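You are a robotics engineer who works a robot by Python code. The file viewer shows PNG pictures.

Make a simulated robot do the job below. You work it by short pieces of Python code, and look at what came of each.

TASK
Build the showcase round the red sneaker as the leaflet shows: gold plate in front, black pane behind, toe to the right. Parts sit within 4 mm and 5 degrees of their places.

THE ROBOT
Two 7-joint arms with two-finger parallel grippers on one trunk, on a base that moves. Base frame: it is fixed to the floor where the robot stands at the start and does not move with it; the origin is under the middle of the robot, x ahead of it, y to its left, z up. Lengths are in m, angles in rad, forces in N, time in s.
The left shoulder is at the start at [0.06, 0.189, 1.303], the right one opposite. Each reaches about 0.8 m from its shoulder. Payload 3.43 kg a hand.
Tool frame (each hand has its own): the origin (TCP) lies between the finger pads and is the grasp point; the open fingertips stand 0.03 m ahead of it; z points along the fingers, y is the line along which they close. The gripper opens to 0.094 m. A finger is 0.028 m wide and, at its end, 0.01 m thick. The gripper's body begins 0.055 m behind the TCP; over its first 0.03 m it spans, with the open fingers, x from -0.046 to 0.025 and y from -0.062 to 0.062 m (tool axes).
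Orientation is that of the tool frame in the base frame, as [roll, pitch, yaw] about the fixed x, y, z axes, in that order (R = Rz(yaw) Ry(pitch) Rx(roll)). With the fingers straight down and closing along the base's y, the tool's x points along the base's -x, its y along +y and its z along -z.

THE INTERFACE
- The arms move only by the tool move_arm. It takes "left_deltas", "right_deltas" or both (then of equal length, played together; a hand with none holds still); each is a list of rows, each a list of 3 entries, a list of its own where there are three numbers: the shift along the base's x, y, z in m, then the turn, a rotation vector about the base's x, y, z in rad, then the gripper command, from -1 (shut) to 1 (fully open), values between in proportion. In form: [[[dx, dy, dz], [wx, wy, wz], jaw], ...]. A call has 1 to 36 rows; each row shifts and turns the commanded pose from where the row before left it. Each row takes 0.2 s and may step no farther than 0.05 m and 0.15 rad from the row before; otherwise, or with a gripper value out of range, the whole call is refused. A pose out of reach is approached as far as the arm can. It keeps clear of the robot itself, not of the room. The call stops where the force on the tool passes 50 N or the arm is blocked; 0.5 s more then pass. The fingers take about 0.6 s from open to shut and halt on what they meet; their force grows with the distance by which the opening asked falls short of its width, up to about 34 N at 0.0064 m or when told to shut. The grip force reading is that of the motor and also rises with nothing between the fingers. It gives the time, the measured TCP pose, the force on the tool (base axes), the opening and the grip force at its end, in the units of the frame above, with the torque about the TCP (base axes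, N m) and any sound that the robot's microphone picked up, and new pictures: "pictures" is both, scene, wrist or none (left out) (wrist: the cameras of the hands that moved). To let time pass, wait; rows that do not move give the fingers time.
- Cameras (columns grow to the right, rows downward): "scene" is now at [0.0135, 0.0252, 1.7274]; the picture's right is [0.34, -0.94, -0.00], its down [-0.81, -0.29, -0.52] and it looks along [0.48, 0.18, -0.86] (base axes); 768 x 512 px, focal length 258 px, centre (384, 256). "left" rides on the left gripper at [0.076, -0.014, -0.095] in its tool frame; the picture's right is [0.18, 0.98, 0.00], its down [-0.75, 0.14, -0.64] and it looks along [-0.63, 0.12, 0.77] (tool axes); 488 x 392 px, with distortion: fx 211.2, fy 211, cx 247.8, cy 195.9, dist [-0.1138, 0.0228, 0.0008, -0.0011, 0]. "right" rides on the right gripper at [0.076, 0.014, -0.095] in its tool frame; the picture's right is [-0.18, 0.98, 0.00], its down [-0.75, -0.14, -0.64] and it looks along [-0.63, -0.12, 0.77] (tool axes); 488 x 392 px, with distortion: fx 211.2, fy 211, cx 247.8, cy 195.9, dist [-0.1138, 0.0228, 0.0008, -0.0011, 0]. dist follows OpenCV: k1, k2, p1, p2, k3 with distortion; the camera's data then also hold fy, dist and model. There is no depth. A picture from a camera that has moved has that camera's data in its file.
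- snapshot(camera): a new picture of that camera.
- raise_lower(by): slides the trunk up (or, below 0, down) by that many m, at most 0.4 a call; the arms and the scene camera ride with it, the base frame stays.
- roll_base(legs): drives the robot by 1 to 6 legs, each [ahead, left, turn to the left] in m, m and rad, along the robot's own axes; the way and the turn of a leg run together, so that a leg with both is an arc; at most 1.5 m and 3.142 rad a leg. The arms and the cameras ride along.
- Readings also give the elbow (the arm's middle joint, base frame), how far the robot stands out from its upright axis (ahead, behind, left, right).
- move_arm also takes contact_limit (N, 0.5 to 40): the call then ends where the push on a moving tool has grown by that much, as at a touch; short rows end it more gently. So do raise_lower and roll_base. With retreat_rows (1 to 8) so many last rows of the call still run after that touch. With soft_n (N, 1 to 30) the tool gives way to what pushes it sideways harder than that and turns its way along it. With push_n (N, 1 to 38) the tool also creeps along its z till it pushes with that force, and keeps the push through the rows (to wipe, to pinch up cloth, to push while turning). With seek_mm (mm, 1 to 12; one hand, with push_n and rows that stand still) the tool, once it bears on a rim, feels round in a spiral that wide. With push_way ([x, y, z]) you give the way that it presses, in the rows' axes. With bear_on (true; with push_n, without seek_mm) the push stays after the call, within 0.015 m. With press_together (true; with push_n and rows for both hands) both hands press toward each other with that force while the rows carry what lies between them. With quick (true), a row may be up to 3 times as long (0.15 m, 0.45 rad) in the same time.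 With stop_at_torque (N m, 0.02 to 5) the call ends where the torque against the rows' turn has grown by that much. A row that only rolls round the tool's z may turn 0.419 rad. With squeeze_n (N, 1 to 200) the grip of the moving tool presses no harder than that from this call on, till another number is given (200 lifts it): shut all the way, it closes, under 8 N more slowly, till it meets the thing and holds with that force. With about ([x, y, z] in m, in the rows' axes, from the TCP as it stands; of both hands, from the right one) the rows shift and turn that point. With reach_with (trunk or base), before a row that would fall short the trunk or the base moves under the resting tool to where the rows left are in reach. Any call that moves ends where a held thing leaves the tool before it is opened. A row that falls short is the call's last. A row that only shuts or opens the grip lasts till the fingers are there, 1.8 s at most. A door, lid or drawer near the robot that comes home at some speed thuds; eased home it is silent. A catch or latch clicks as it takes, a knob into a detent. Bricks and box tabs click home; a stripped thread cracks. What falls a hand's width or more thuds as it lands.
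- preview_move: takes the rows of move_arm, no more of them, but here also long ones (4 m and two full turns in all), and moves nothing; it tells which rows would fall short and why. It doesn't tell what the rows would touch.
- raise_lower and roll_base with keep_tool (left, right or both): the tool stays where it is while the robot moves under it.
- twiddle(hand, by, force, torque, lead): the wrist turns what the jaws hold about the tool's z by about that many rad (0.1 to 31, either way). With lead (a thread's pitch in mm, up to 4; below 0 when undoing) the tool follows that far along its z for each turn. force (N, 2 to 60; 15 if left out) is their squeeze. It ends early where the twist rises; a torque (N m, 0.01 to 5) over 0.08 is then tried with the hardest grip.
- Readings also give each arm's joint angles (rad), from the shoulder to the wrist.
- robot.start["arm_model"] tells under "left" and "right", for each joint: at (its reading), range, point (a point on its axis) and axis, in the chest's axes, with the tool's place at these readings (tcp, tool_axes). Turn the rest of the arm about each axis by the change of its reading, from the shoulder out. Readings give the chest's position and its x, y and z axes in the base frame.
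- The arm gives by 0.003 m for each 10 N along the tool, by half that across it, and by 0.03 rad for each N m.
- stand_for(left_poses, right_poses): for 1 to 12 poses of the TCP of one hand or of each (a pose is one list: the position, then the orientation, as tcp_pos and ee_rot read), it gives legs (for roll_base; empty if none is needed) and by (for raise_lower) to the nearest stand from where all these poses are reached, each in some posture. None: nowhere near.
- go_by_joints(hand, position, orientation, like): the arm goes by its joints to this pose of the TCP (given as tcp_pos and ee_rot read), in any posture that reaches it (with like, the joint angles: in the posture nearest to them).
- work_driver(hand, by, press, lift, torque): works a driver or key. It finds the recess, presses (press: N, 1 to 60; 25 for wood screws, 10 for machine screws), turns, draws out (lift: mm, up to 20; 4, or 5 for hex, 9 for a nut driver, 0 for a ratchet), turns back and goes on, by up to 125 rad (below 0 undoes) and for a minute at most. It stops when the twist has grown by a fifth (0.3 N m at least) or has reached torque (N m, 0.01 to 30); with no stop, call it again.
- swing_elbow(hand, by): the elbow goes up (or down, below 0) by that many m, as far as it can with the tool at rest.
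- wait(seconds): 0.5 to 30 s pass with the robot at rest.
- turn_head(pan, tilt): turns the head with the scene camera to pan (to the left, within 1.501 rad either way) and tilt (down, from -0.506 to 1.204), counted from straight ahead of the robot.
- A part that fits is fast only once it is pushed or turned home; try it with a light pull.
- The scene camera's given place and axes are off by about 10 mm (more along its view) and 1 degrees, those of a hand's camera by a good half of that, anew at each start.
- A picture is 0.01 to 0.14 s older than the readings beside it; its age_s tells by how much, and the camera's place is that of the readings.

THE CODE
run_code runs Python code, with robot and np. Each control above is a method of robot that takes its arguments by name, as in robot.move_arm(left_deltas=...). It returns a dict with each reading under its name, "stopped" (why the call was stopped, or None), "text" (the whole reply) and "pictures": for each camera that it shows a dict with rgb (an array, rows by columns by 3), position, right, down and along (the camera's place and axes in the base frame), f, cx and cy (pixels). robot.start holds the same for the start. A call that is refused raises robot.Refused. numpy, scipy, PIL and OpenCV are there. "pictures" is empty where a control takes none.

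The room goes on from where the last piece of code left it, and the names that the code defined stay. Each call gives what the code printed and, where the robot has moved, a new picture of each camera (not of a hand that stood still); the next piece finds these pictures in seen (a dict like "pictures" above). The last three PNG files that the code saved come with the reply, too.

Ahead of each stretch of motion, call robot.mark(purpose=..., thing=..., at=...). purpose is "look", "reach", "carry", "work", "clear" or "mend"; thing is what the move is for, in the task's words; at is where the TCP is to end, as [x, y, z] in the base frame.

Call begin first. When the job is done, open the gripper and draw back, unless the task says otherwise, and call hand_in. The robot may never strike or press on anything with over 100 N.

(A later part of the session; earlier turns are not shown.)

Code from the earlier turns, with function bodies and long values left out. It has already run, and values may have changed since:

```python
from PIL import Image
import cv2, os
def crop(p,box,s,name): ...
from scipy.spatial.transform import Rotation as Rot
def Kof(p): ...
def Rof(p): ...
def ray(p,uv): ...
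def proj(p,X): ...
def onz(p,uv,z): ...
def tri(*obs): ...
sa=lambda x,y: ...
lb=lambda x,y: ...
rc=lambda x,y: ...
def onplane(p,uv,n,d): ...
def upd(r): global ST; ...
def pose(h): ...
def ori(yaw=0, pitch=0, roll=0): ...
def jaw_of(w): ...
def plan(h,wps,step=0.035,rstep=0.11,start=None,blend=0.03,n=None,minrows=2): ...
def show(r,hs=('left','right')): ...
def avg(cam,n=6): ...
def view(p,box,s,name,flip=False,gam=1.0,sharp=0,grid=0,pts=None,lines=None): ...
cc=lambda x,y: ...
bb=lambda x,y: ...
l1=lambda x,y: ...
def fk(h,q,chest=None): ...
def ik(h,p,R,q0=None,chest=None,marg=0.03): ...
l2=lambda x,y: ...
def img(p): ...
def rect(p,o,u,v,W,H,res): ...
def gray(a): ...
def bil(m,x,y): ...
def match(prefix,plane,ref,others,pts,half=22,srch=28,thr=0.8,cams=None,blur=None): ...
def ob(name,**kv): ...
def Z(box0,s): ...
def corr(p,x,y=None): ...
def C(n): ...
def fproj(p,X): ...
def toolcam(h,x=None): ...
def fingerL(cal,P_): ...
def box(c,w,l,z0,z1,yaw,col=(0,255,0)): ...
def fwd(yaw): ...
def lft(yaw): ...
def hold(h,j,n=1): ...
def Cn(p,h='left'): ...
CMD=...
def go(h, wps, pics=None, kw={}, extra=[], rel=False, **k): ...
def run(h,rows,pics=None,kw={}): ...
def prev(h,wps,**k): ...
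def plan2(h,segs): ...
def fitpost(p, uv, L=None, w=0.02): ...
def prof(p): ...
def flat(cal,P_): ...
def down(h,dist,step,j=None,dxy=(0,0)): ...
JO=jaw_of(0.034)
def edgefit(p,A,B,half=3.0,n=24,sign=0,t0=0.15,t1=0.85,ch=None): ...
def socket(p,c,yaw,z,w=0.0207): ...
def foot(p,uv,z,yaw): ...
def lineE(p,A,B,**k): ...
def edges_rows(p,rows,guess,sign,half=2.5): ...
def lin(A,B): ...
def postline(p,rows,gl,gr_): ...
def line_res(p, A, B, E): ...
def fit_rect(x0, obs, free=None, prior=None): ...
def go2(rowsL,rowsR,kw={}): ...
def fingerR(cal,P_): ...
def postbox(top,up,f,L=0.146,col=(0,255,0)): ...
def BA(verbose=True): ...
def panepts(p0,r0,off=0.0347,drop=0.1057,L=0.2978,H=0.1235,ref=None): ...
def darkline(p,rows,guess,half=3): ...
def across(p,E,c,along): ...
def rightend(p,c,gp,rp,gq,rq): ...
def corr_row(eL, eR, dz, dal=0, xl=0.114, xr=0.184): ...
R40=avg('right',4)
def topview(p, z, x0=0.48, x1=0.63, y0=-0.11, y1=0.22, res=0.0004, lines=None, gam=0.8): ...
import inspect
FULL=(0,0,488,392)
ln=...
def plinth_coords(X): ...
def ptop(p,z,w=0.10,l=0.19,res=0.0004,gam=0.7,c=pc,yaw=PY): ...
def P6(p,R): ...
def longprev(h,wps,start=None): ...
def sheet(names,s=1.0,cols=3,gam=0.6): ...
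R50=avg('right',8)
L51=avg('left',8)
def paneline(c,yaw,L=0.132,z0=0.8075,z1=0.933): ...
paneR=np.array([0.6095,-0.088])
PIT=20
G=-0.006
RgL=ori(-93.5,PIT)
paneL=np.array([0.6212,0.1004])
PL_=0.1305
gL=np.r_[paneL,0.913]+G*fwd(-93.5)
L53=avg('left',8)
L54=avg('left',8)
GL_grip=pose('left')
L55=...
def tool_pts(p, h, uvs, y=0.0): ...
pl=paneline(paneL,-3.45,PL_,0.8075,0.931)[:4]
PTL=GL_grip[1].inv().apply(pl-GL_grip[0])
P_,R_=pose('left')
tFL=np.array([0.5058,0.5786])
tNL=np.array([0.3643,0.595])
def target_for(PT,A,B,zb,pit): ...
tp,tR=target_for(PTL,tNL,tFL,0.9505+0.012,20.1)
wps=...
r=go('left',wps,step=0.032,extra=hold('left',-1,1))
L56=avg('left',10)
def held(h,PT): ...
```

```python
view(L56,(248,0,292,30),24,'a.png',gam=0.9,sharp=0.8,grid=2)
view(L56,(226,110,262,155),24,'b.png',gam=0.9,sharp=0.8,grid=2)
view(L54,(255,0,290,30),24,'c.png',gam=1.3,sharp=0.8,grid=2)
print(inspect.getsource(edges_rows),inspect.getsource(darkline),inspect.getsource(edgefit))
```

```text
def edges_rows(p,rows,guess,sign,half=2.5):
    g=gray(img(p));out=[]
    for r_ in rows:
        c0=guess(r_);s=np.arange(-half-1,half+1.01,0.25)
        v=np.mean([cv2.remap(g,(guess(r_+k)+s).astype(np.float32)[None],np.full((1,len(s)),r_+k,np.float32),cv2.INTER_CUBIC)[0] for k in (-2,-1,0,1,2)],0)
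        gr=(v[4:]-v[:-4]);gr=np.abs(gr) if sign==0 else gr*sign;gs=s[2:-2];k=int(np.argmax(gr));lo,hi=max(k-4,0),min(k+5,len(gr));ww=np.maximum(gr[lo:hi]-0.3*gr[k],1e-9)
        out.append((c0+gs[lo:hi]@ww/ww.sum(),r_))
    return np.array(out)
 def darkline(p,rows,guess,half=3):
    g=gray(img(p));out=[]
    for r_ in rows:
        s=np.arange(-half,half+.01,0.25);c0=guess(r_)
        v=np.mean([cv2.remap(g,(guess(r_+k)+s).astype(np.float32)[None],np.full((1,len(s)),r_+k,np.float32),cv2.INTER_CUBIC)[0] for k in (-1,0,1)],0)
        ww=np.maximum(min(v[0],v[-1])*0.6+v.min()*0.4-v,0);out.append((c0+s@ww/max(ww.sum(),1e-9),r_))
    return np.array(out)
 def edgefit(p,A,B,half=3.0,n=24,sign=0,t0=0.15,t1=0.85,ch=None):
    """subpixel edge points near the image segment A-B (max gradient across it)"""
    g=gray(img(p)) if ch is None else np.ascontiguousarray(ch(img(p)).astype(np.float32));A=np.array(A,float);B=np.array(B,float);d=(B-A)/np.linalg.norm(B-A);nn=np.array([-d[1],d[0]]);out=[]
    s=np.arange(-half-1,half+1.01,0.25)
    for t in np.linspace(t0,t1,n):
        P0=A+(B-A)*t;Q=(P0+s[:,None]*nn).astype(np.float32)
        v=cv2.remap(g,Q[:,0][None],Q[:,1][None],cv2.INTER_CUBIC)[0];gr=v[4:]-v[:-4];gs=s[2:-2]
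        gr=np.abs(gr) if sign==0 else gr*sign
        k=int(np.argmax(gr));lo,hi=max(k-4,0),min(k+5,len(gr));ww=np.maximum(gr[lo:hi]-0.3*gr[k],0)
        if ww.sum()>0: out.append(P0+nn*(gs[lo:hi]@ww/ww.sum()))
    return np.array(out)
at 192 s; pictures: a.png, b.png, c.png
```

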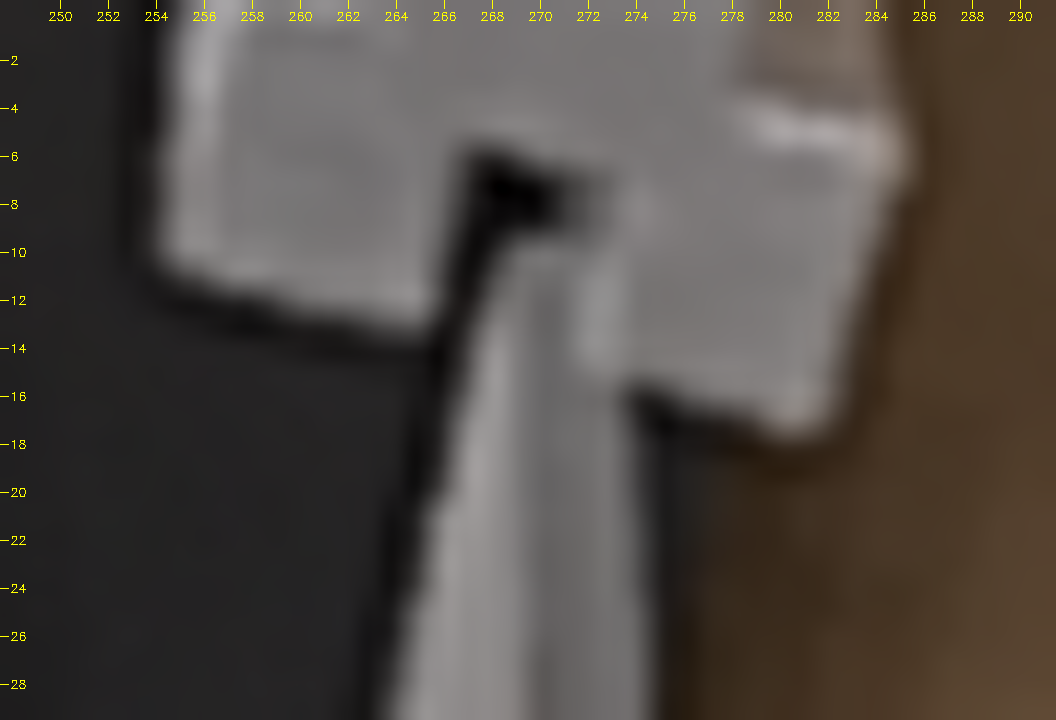

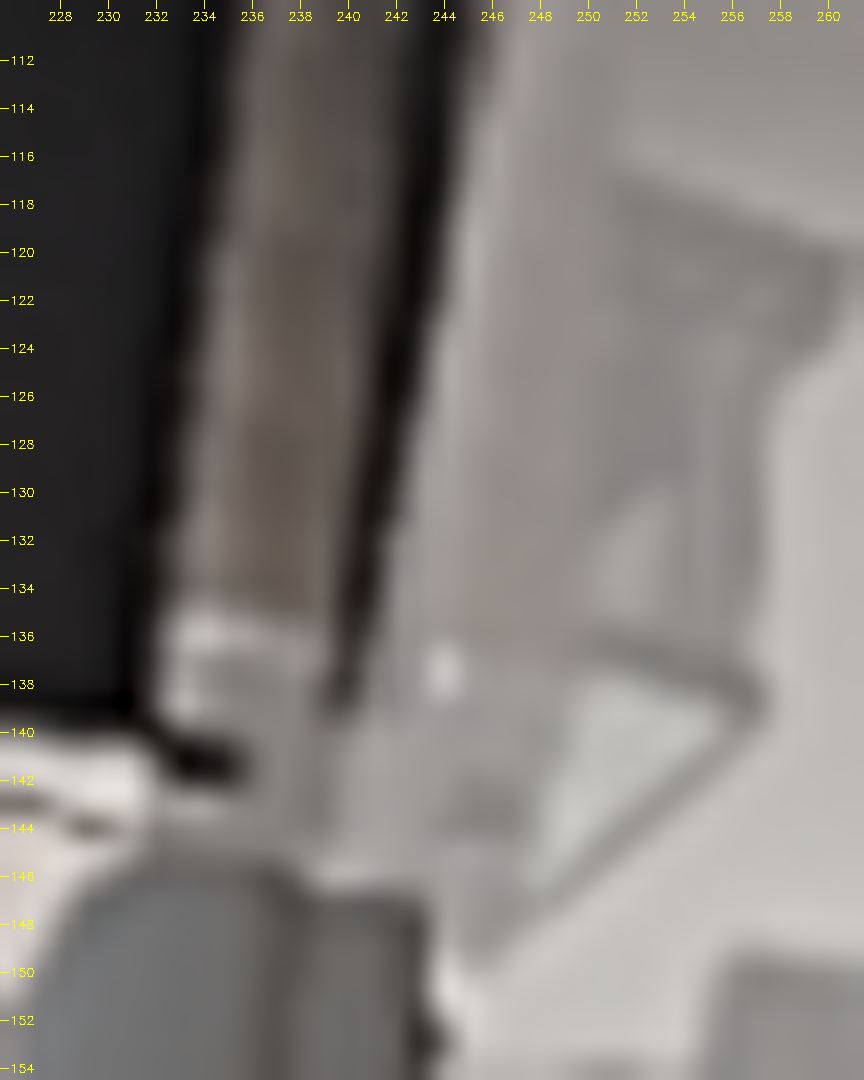

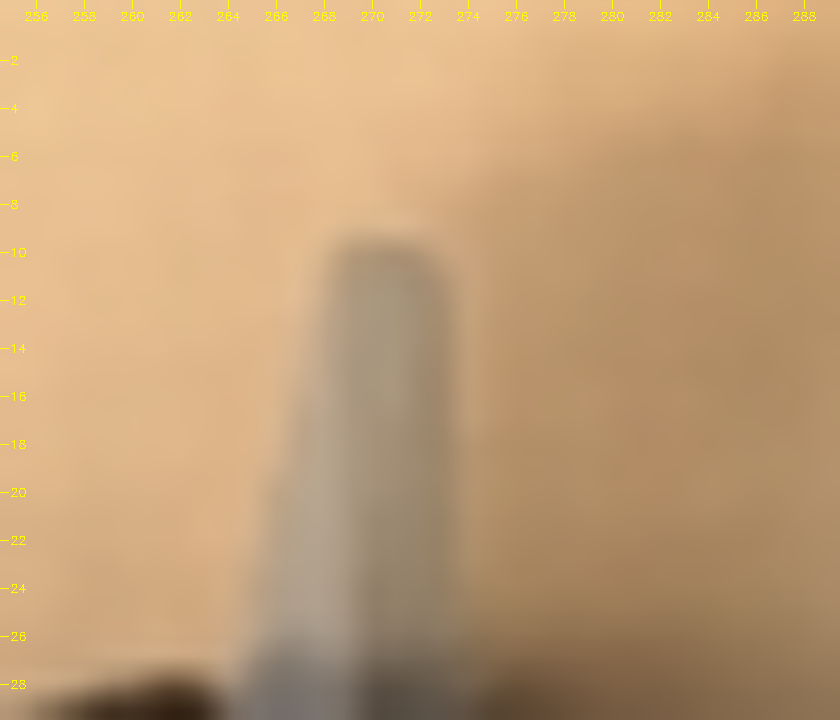

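```python
def slotframe(A,B):
    e=(B-A)/np.linalg.norm(B-A);n=np.array([-e[1],e[0]]);c=(A+B)/2
    return lambda X:np.stack([(np.array(X)[...,:2]-c)@e,(np.array(X)[...,:2]-c)@n],-1)*1000,np.r_[e,0],np.r_[n,0]
sfL,eL_,nL_=slotframe(tNL,tFL)
q=Cn(L56);H=held('left',PTL);print(np.round(H[:4],4))
zt=0.9505
print('near post edge',sfL([onz(q,uv,zt) for uv in [(254.2,11.0),(281.8,17.9)]]))
print('near groove bottom',sfL([onz(q,uv,zt) for uv in [(266.9,5.5),(273.0,6.8)]]),'mouth',sfL([onz(q,uv,zt) for uv in [(265.4,13.6),(271.6,15.0)]]))
print('far post edge',sfL([onz(q,uv,zt) for uv in [(232.3,134.9),(249.5,137.0)]]),'groove',sfL([onz(q,uv,zt) for uv in [(238.9,135.8),(243,136.3),(239.3,139.3)]]))
print('pane near corner',sfL([onz(q,uv,H[0][2]) for uv in [(268.4,9.3),(273.1,10.0)]]))
E=edges_rows(q,range(20,132,8),lambda r_:268.4+(r_-9.3)*(241.5-268.4)/(132-9.3),+1)
X=sfL([onz(q,uv,H[0][2]+(H[3][2]-H[0][2])*0.5) for uv in E]);print(np.round(X,2).T)
c=np.polyfit(X[:9,0],X[:9,1],1);print('edge line centre at ends',np.polyval(c,[-68,62])+1.5)
print('model',sfL(H[:4]))
# far post's left edge and groove wall along its height
Ep=edges_rows(q,range(84,132,6),lambda r_:239.3+(r_-78)*(232.4-239.3)/(134-78),+1)
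Eg=edges_rows(q,range(84,132,6),lambda r_:245.3+(r_-78)*(239.0-245.3)/(134-78),-1,half=1.5)
for EE in (Ep,Eg):
    Y=np.array([onplane(q,uv,eL_,eL_[:2]@tFL-0.010) for uv in EE]);print(np.round(np.c_[sfL(Y)[:,1],Y[:,2]*1000].T,1))
```

```text
[[0.3671 0.5959 0.9629]
 [0.3674 0.5953 1.0864]
 [0.497  0.5797 1.086 ]
 [0.4967 0.5802 0.9625]]
near post edge [[-61.6444  -9.2517]
 [-61.3628  10.8731]]
near groove bottom [[-66.6471  -1.3071]
 [-66.7386   2.9952]] mouth [[-61.6062  -1.189 ]
 [-61.6365   3.3068]]
far post edge [[ 62.083  -10.7526]
 [ 60.9897   9.2569]] groove [[61.83   -3.0745]
 [61.5684  1.697 ]
 [67.331  -1.8456]]
pane near corner [[-68.0521  -0.6823]
 [-68.2838   2.3968]]
[[-61.54 -56.44 -51.12 -45.48 -39.57 -33.37 -26.79 -19.82 -12.46  -4.65   3.69  12.96  22.36  32.59]
 [ -0.82  -0.84  -0.77  -0.95  -0.98  -0.92  -0.98  -1.13  -1.12  -1.06  -1.02  -2.63  -1.78  -1.41]]
edge line centre at ends [ 0.7531 -0.1309]
model [[-68.5399   1.1849]
 [-68.172    0.65  ]
 [ 62.323    0.0462]
 [ 61.9551   0.5811]]
[[-10.8 -10.7 -10.7 -10.5 -10.6 -10.5 -10.7 -10.6]
 [847.7 862.6 876.7 889.9 902.5 914.3 925.6 936.3]]
[[ -3.5  -2.2  -2.2  -2.1  -2.1  -2.3  -2.2  -2.3]
 [845.3 860.  874.1 887.5 900.1 912.2 923.5 934.4]]
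at 192 s; pictures: none, as the robot has not moved
```

```python
d=0.0029*eL_-0.0002*nL_
r=run('left',[[(d*0.6+[0,0,-0.004]).tolist(),[0,0,-0.002],-1.],[(d*0.4+[0,0,-0.0045]).tolist(),[0,0,-0.001],-1.]]+hold('left',-1,1))
L57=avg('left',10)
view(L57,(248,0,292,30),24,'a.png',gam=0.9,sharp=0.8,grid=2)
view(L57,(226,110,262,155),24,'b.png',gam=0.9,sharp=0.8,grid=2)
print(np.round(held('left',PTL)[:4],4),sfL(held('left',PTL)[:4]))
```

```text
t 192.5 stopped None
left pos [0.4275 0.5881 1.0595] rot [179.85  19.94 172.92] F [0.3, 0.0, -0.2] T [0.05, -0.04, -0.01] w 0.0066 g 34.1 
   q [0.977, 0.929, 0.202, 1.297, 0.553, 0.618, -1.539] elb [0.2413, 0.4268, 1.4382]
[[0.3702 0.5954 0.9543]
 [0.3705 0.5951 1.0778]
 [0.5    0.5791 1.0774]
 [0.4997 0.5795 0.9539]] [[-65.414    1.1016]
 [-65.0456   0.7979]
 [ 65.4473  -0.1567]
 [ 65.0789   0.147 ]]
at 193 s; pictures: scene, left, a.png, b.png
```

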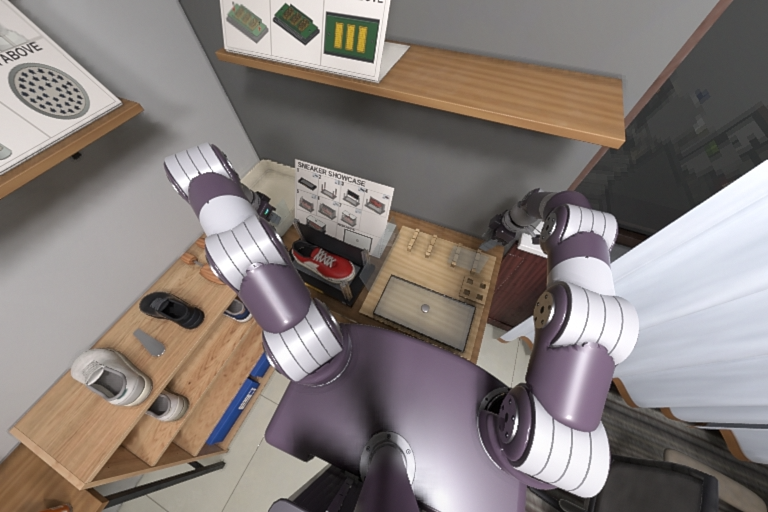

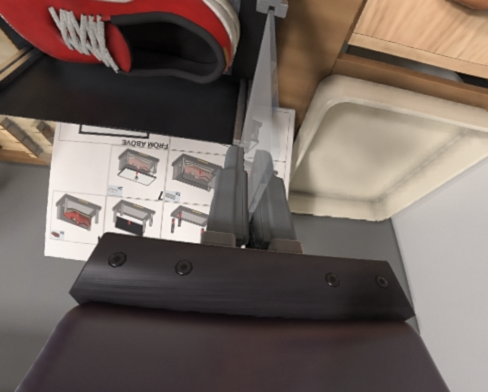

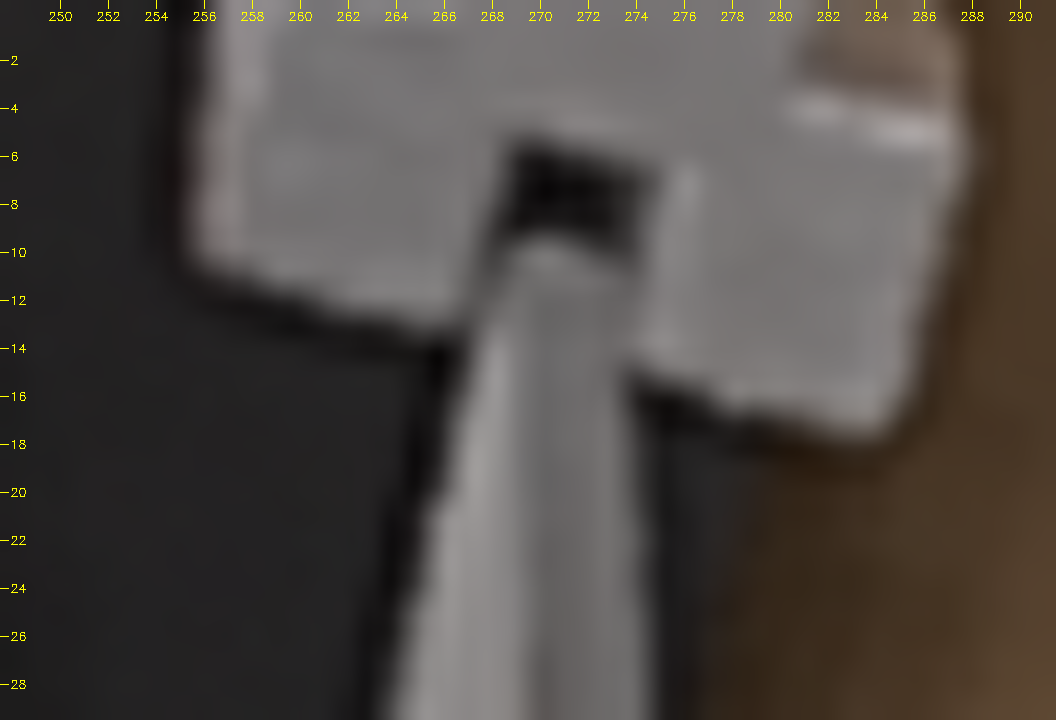

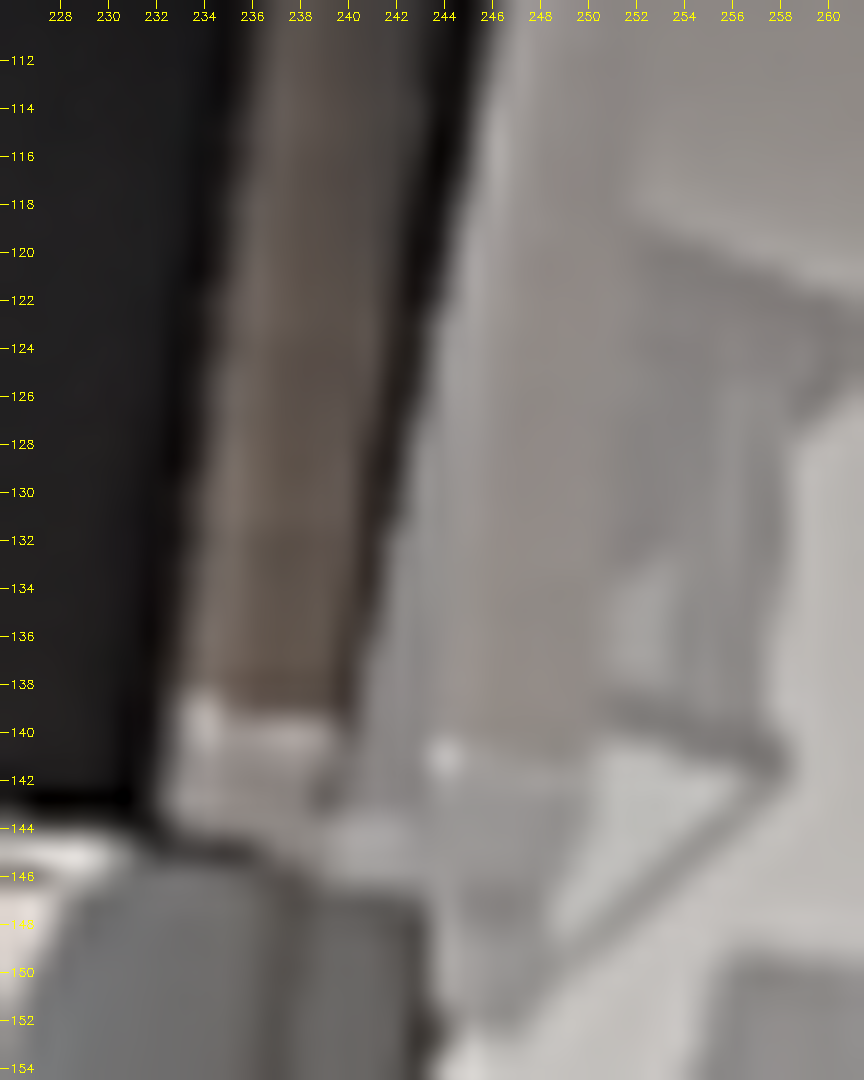

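```python
r=run('left',down('left',0.014,0.002),kw=dict(contact_limit=3))
L58=avg('left',8)
view(L58,(215,0,315,170),6,'a.png',gam=0.8,sharp=0.8,grid=10)
print(np.round(held('left',PTL)[:4],4),sfL(held('left',PTL)[:4]))
```

```text
t 194.3 stopped None
left pos [0.4283 0.5882 1.0465] rot [179.85  19.94 173.03] F [0.4, 0.4, -0.2] T [0.02, 0.02, -0.03] w 0.0066 g 33.8 
   q [0.977, 0.958, 0.213, 1.279, 0.569, 0.6, -1.557] elb [0.2431, 0.4281, 1.4279]
[[0.371  0.5954 0.9413]
 [0.3713 0.5951 1.0648]
 [0.5009 0.5794 1.0644]
 [0.5005 0.5797 0.9409]] [[-64.6321   1.1775]
 [-64.2631   0.8745]
 [ 66.2315   0.1809]
 [ 65.8625   0.4839]]
at 194 s; pictures: scene, left, a.png
```

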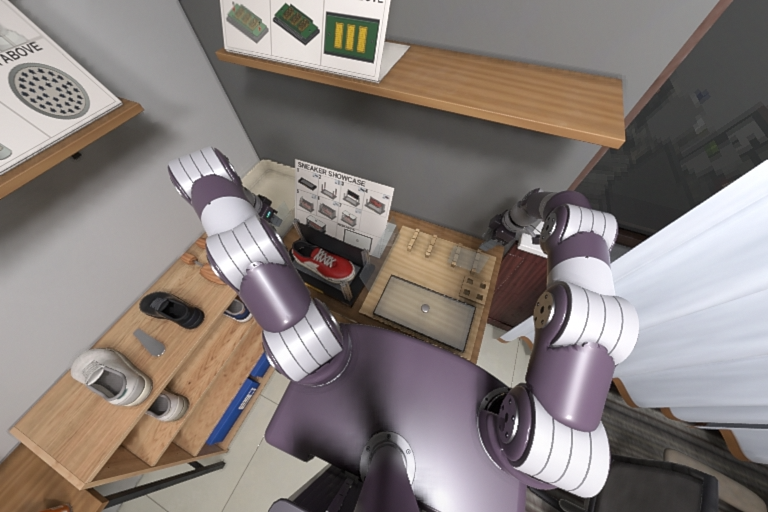

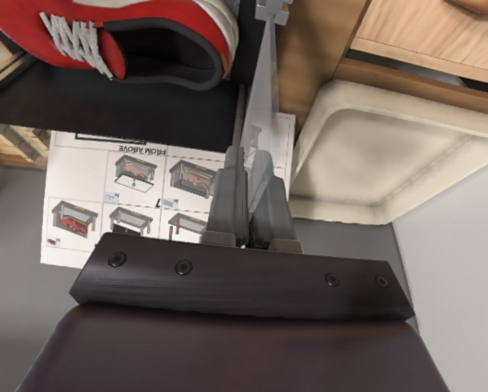

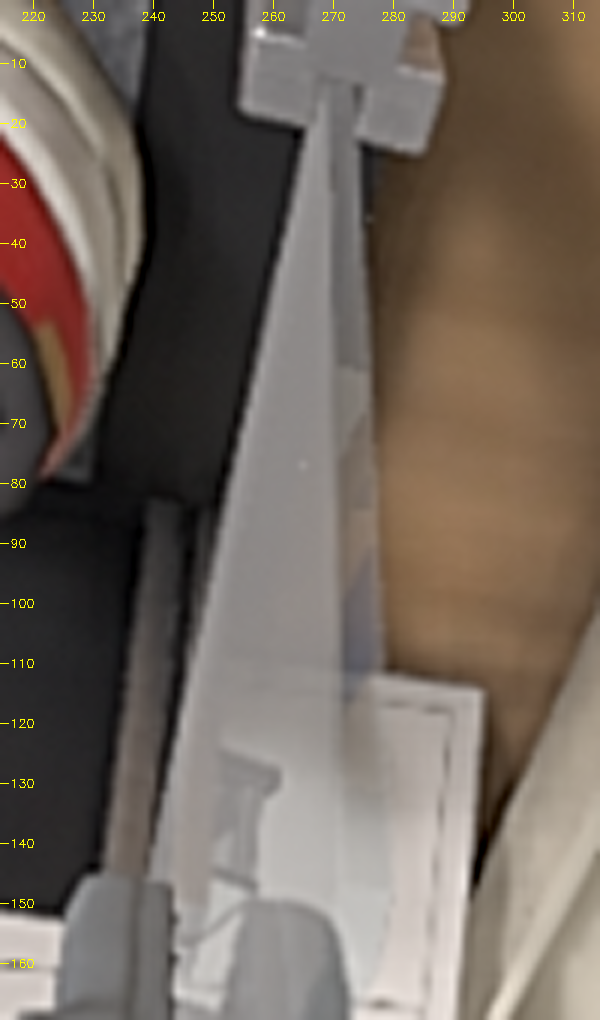

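```python
rows=down('left',0.121,0.0055)
for w in rows[:6]: w[0][0]-=0.0001
r=run('left',rows,kw=dict(contact_limit=5))
L59=avg('left',8)
view(L59,FULL,2.2,'a.png',gam=0.8,sharp=0.5)
print(np.round(held('left',PTL)[:4],4),sfL(held('left',PTL)[:4]))
```

```text
t 199.8 stopped stopped in row 22 (left hand): the force on the tool changed by as much as was asked; the commanded pose now lies on the row's line, as far along as the tool got
left pos [0.4258 0.5874 0.929 ] rot [179.79  20.17 173.03] F [1.9, 0.3, -1.0] T [0.07, -0.04, -0.02] w 0.0066 g 34.0 
   q [0.979, 1.241, 0.262, 1.061, 0.682, 0.506, -1.689] elb [0.2554, 0.4493, 1.3307]
[[0.3689 0.5946 0.8235]
 [0.3687 0.5942 0.947 ]
 [0.4983 0.5786 0.9472]
 [0.4985 0.579  0.8237]] [[-66.6016   0.1716]
 [-66.7271  -0.2443]
 [ 63.7682  -0.893 ]
 [ 63.8937  -0.4771]]
at 200 s; pictures: scene, left, a.png
```

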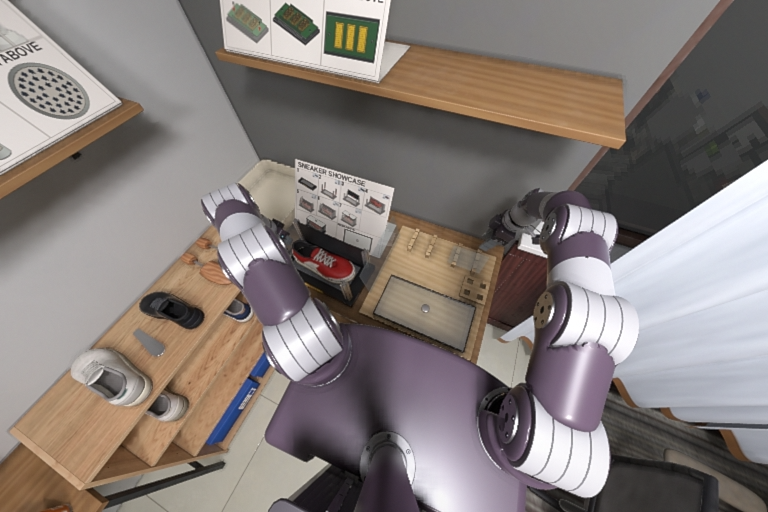

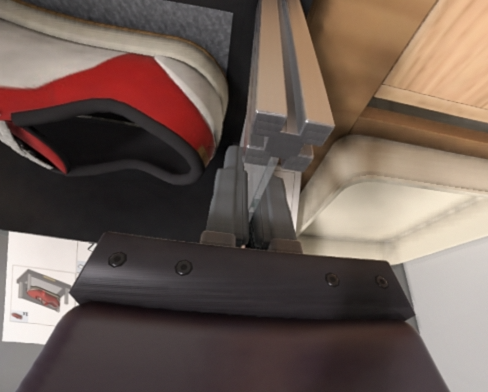

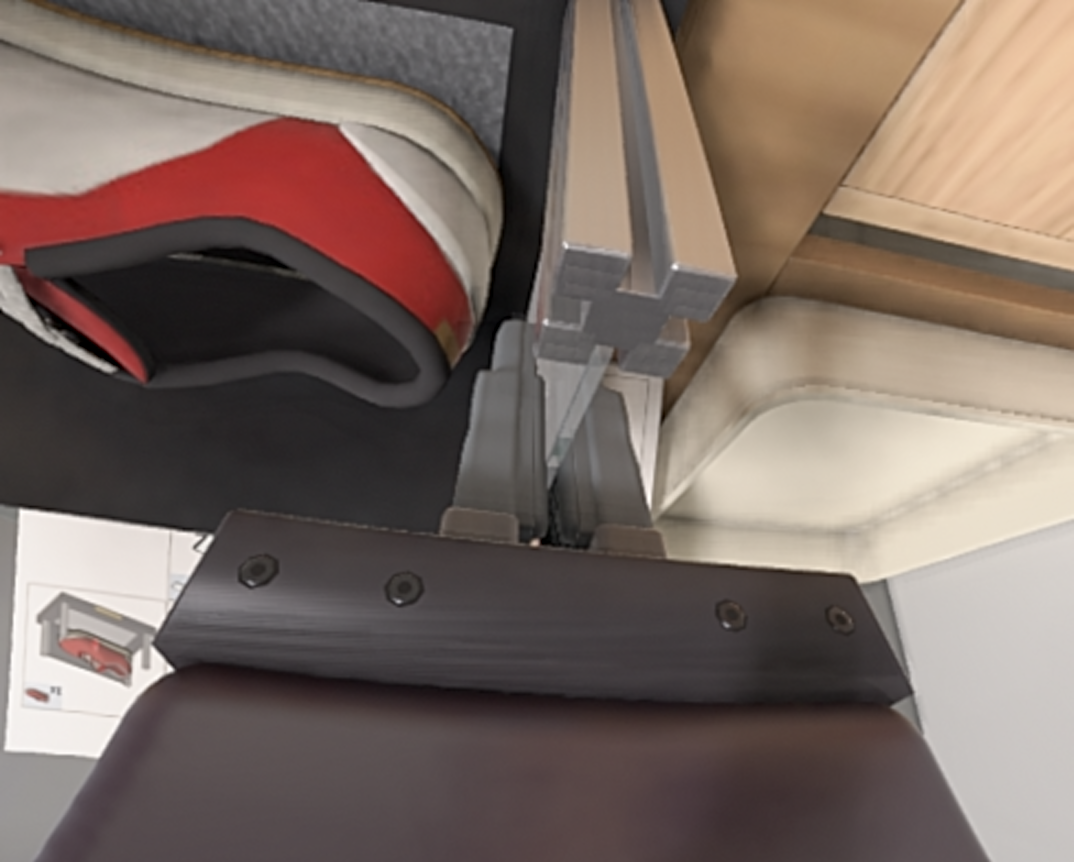

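```python
R53=avg('right',10)
plR=paneline(paneR,-3.45,PL_,0.8075,0.931)[:4]
view(Cn(R53,'right'),(215,10,295,200),6,'a.png',gam=0.8,sharp=0.8,grid=10,pts=plR)
view(Cn(R50,'right'),(200,10,280,200),6,'b.png',gam=0.8,sharp=0.8,grid=10,pts=plR)
print(proj(Cn(R53,'right'),plR),proj(Cn(R50,'right'),plR))
FP=np.array([(0.376,0.223,0.8075),(0.379,0.258,0.9265),(0.676,0.2367,0.9265),(0.675,0.203,0.8075),(0.376,0.223,0.8075)])
view(Cn(R40,'right'),(50,0,350,170),4,'c.png',gam=0.8,sharp=0.8,grid=10,lines=[FP])
```

```text
[[257.6201 114.8812]
 [265.9385 176.1476]
 [247.4686  67.4127]
 [241.5056  19.2749]] [[243.5677 118.7405]
 [247.9007 180.3361]
 [218.1632  76.7688]
 [222.0184  25.9345]]
at 200 s; pictures: a.png, b.png, c.png
```

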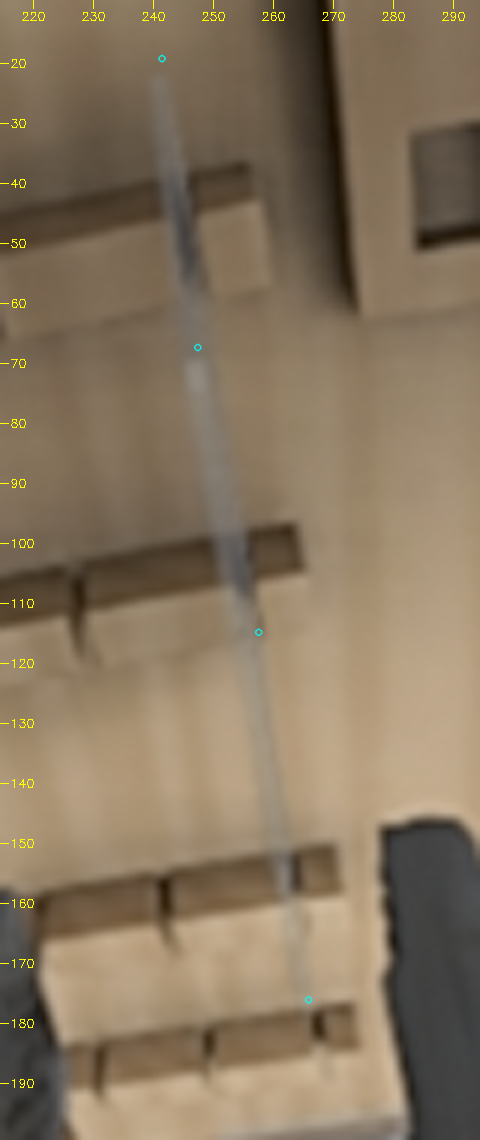

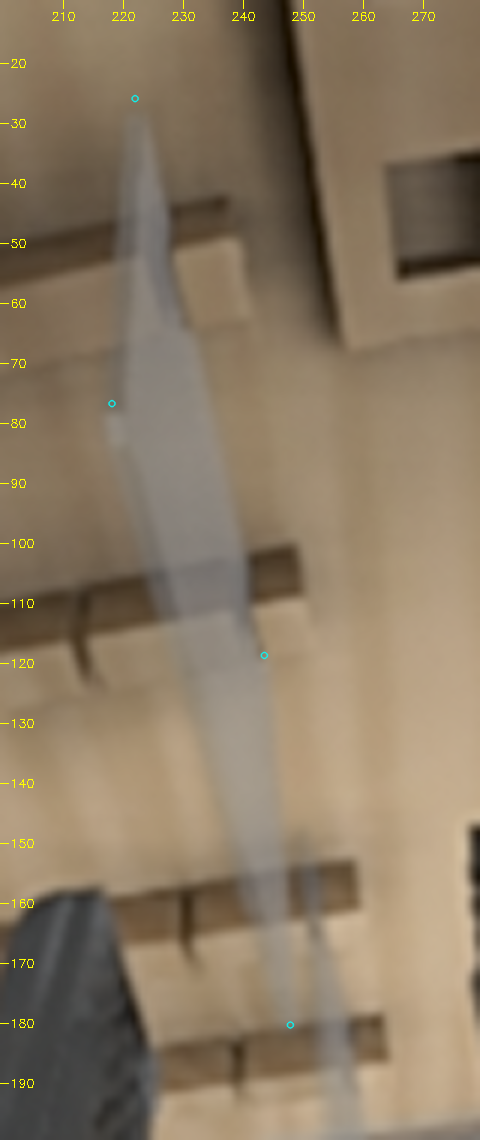

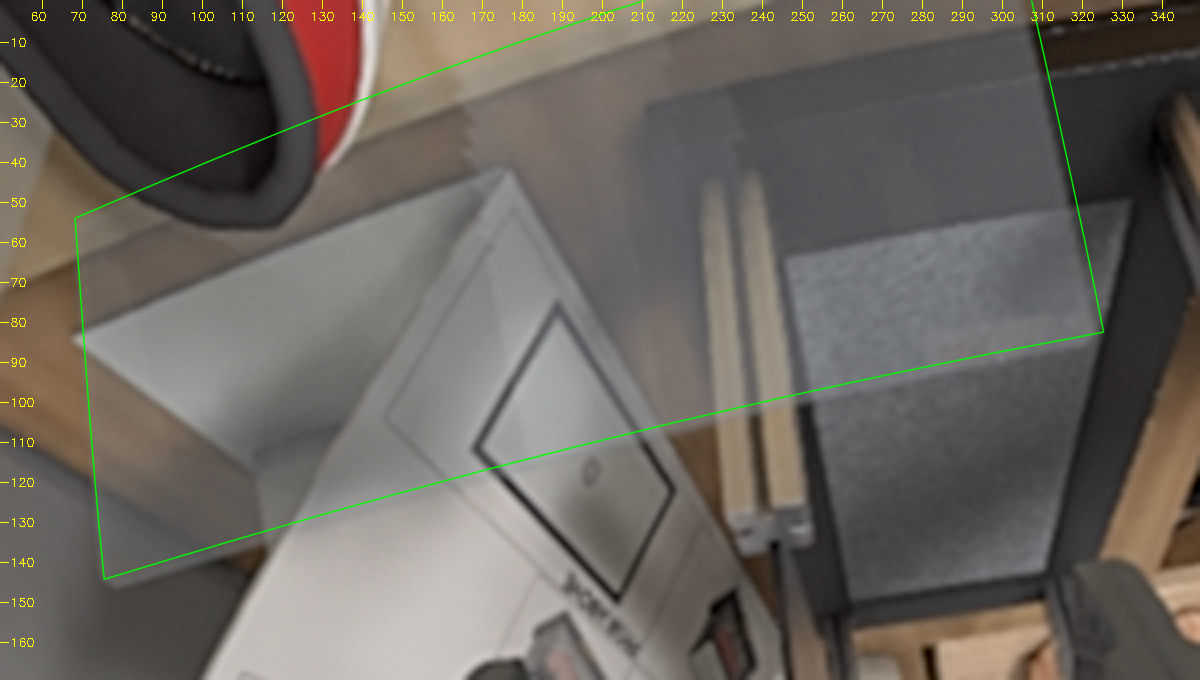

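```python
paneR=np.array([0.6099,-0.0868]);gR=np.r_[paneR,0.913]+G*fwd(86.5);RgR=ori(86.55,PIT)
FY=-4.0;LEAN=16.0;FPIT=15
Rlean=Rot.from_rotvec(-np.radians(LEAN)*fwd(FY));upF=Rlean.apply([0,0,1])
RgF=Rlean*ori(FY,FPIT);topF=np.array([0.562,0.2449,0.926]);gF=topF-0.018*upF
print(gF,upF,np.round(RgF.as_matrix(),3))
J18=jaw_of(0.018)
robot.mark(purpose='clear',thing='left clear side pane',at=[0.426,0.587,1.0])
r=run('left',hold('left',J18,1)+[[[0,0,dz],[0,0,0],J18] for dz in (0.006,0.014,0.022,0.024)])
L60=avg('left',6)
robot.mark(purpose='reach',thing='clear front pane and right clear side pane',at=gF.round(4).tolist())
rowsL=plan('left',[([0.445,0.53,1.03],ori(-6,18),J18),([0.54,0.31,1.03],Rot.from_rotvec(-np.radians(11)*fwd(FY))*ori(FY,FPIT),JO),(gF+0.068*upF,RgF,JO)],start=CMD['left'],step=0.032)+hold('left',JO,1)
rowsR=plan('right',[(gR+[0,0,0.065],RgR,JO),(gR,RgR,JO)],start=None,n=len(rowsL)-1)+hold('right',JO,1)
go2(rowsL,rowsR,dict(preview=True))
view(L60,FULL,2,'a.png',gam=0.8)
```

```text
[0.5617 0.24   0.9087] [0.0192 0.275  0.9613] [[-0.969  0.067  0.24 ]
 [-0.004  0.959 -0.284]
 [-0.249 -0.276 -0.929]]
t 201.5 stopped None
left pos [0.4266 0.586  0.9958] rot [179.91  19.54 173.09] F [-0.1, -0.6, 0.0] T [-0.02, 0.02, 0.0] w 0.0176 g 0.1 
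   q [0.974, 1.059, 0.258, 1.19, 0.607, 0.553, -1.604] elb [0.2504, 0.4372, 1.3891]
15 every row is in reach
at 202 s; pictures: scene, left, a.png
```

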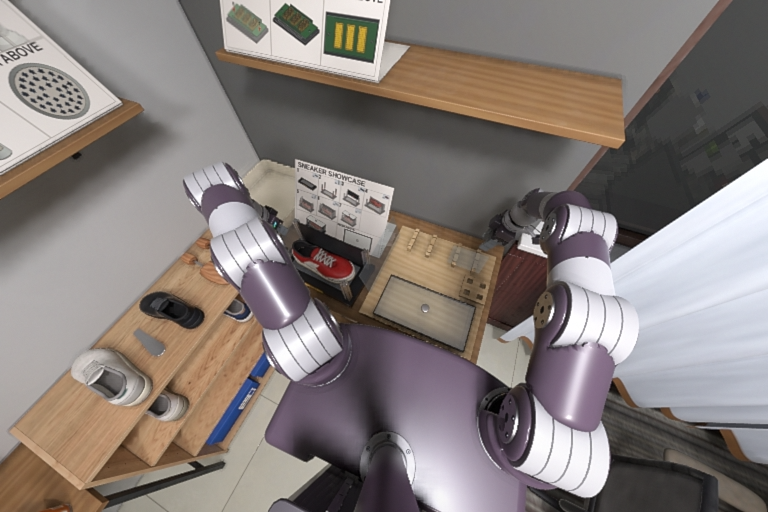

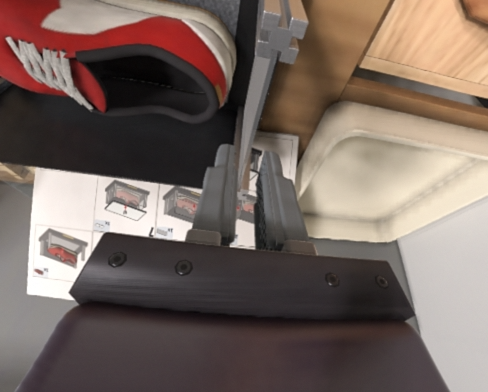

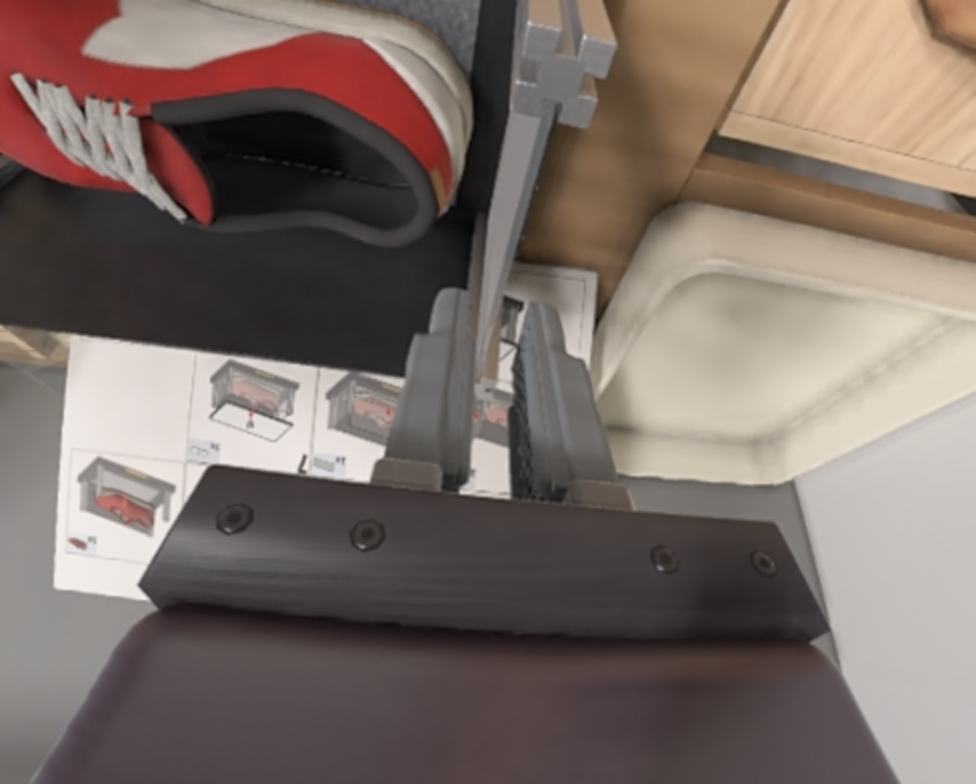

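```python
r=go2(rowsL,rowsR)
L61=avg('left',10);R61=avg('right',10)
view(Cn(L61),FULL,2.4,'a.png',gam=0.8,lines=[FP])
view(Cn(R61,'right'),(140,0,340,260),4,'b.png',gam=0.8,lines=[paneline(paneR,-3.45,PL_,0.8075,0.931)])
```

```text
t 205.8 stopped None
left pos [0.5654 0.2587 0.9757] rot [-163.52   13.92 -179.79] F [0.3, -0.1, -0.1] T [0.02, 0.01, -0.04] w 0.0338 g 0.2 
   q [0.288, 0.993, 0.358, 1.316, 0.852, 0.466, -1.087] elb [0.3652, 0.273, 1.3926]
right pos [ 0.6095 -0.0938  0.9108] rot [179.74  20.   -93.22] F [0.4, 0.7, 0.3] T [0.0, -0.01, 0.02] w 0.0341 g 0.1 
   q [-0.047, 1.408, 0.284, 0.684, 0.499, 0.792, -1.826] elb [0.3943, -0.177, 1.2776]
at 206 s; pictures: scene, right, left, a.png, b.png
```

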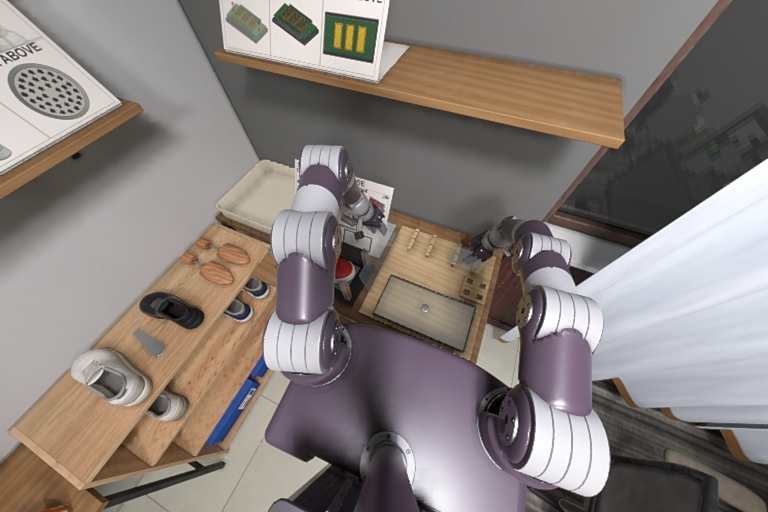

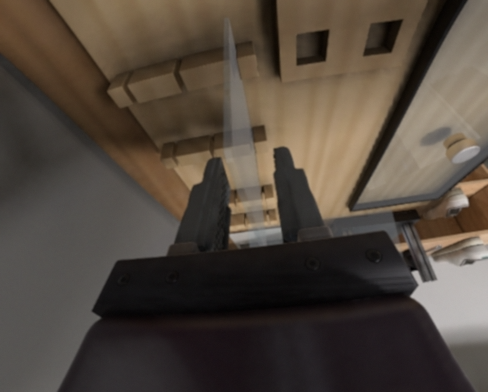

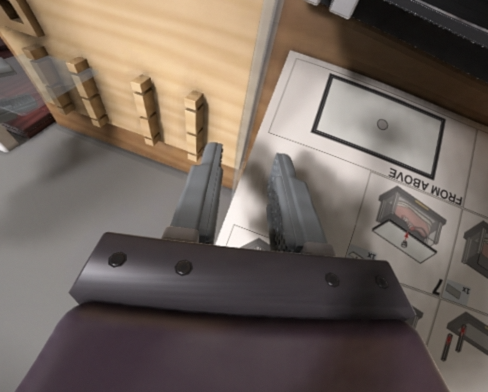

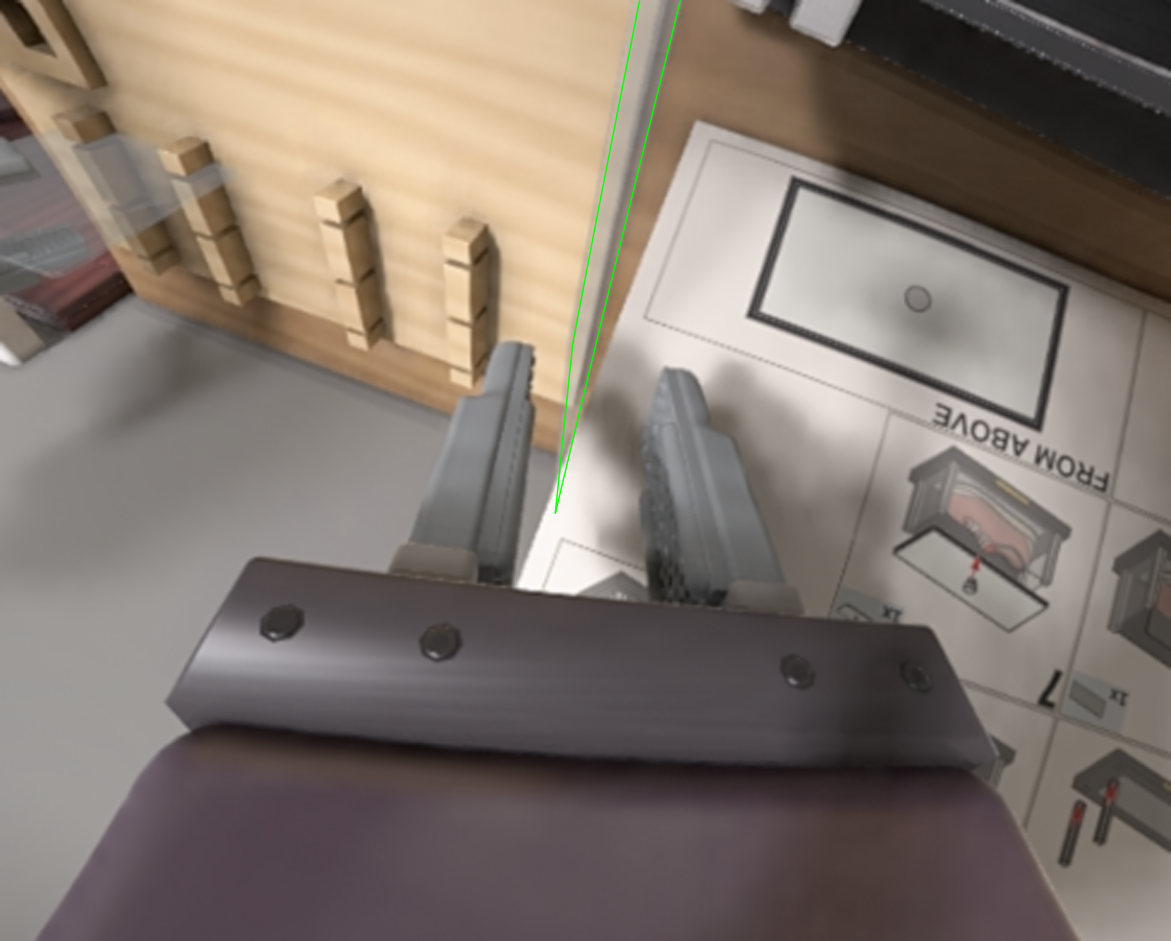

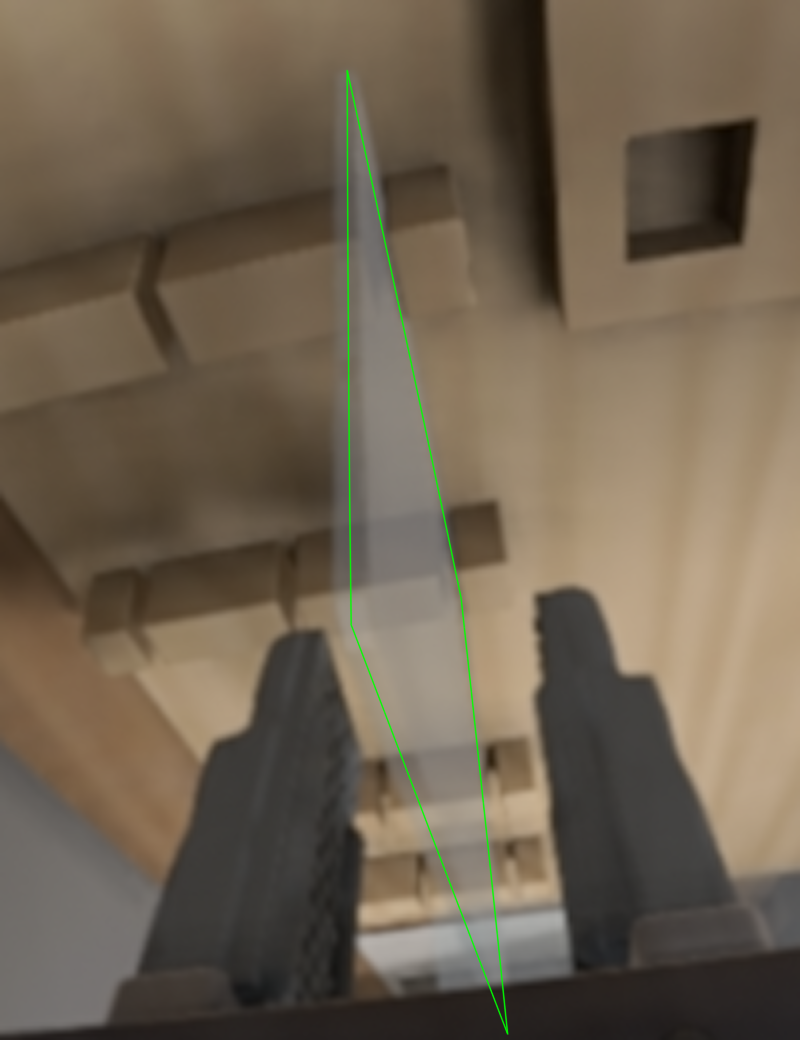

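```python
view(Cn(L61),(220,0,460,230),4.5,'a.png',gam=0.9,sharp=0.6,grid=10)
view(Cn(L51),(270,90,400,230),7,'b.png',gam=0.9,sharp=0.6,grid=10)
view(Cn(L61),(220,120,270,230),9,'c.png',gam=1.2,sharp=1.0,grid=5,pts=FP[:4])
```

```text
Traceback (most recent call last):
  File "code119", line 3, in <module>
    view(Cn(L61),(220,120,270,230),9,'c.png',gam=1.2,sharp=1.0,grid=5,pts=FP[:4])
    ~~~~^^^^^^^^^^^^^^^^^^^^^^^^^^^^^^^^^^^^^^^^^^^^^^^^^^^^^^^^^^^^^^^^^^^^^^^^^
  File "code6", line 28, in view
    cv2.circle(a,f(uv),3*16,(0,255,255),1,cv2.LINE_AA,4)
    ~~~~~~~~~~^^^^^^^^^^^^^^^^^^^^^^^^^^^^^^^^^^^^^^^^^^
cv2.error: OpenCV(4.12.0) :-1: error: (-5:Bad argument) in function 'circle'
> Overload resolution failed:
>  - Can't parse 'center'. Sequence item with index 0 has a wrong type
>  - Can't parse 'center'. Sequence item with index 0 has a wrong type
at 206 s; pictures: a.png, b.png
```

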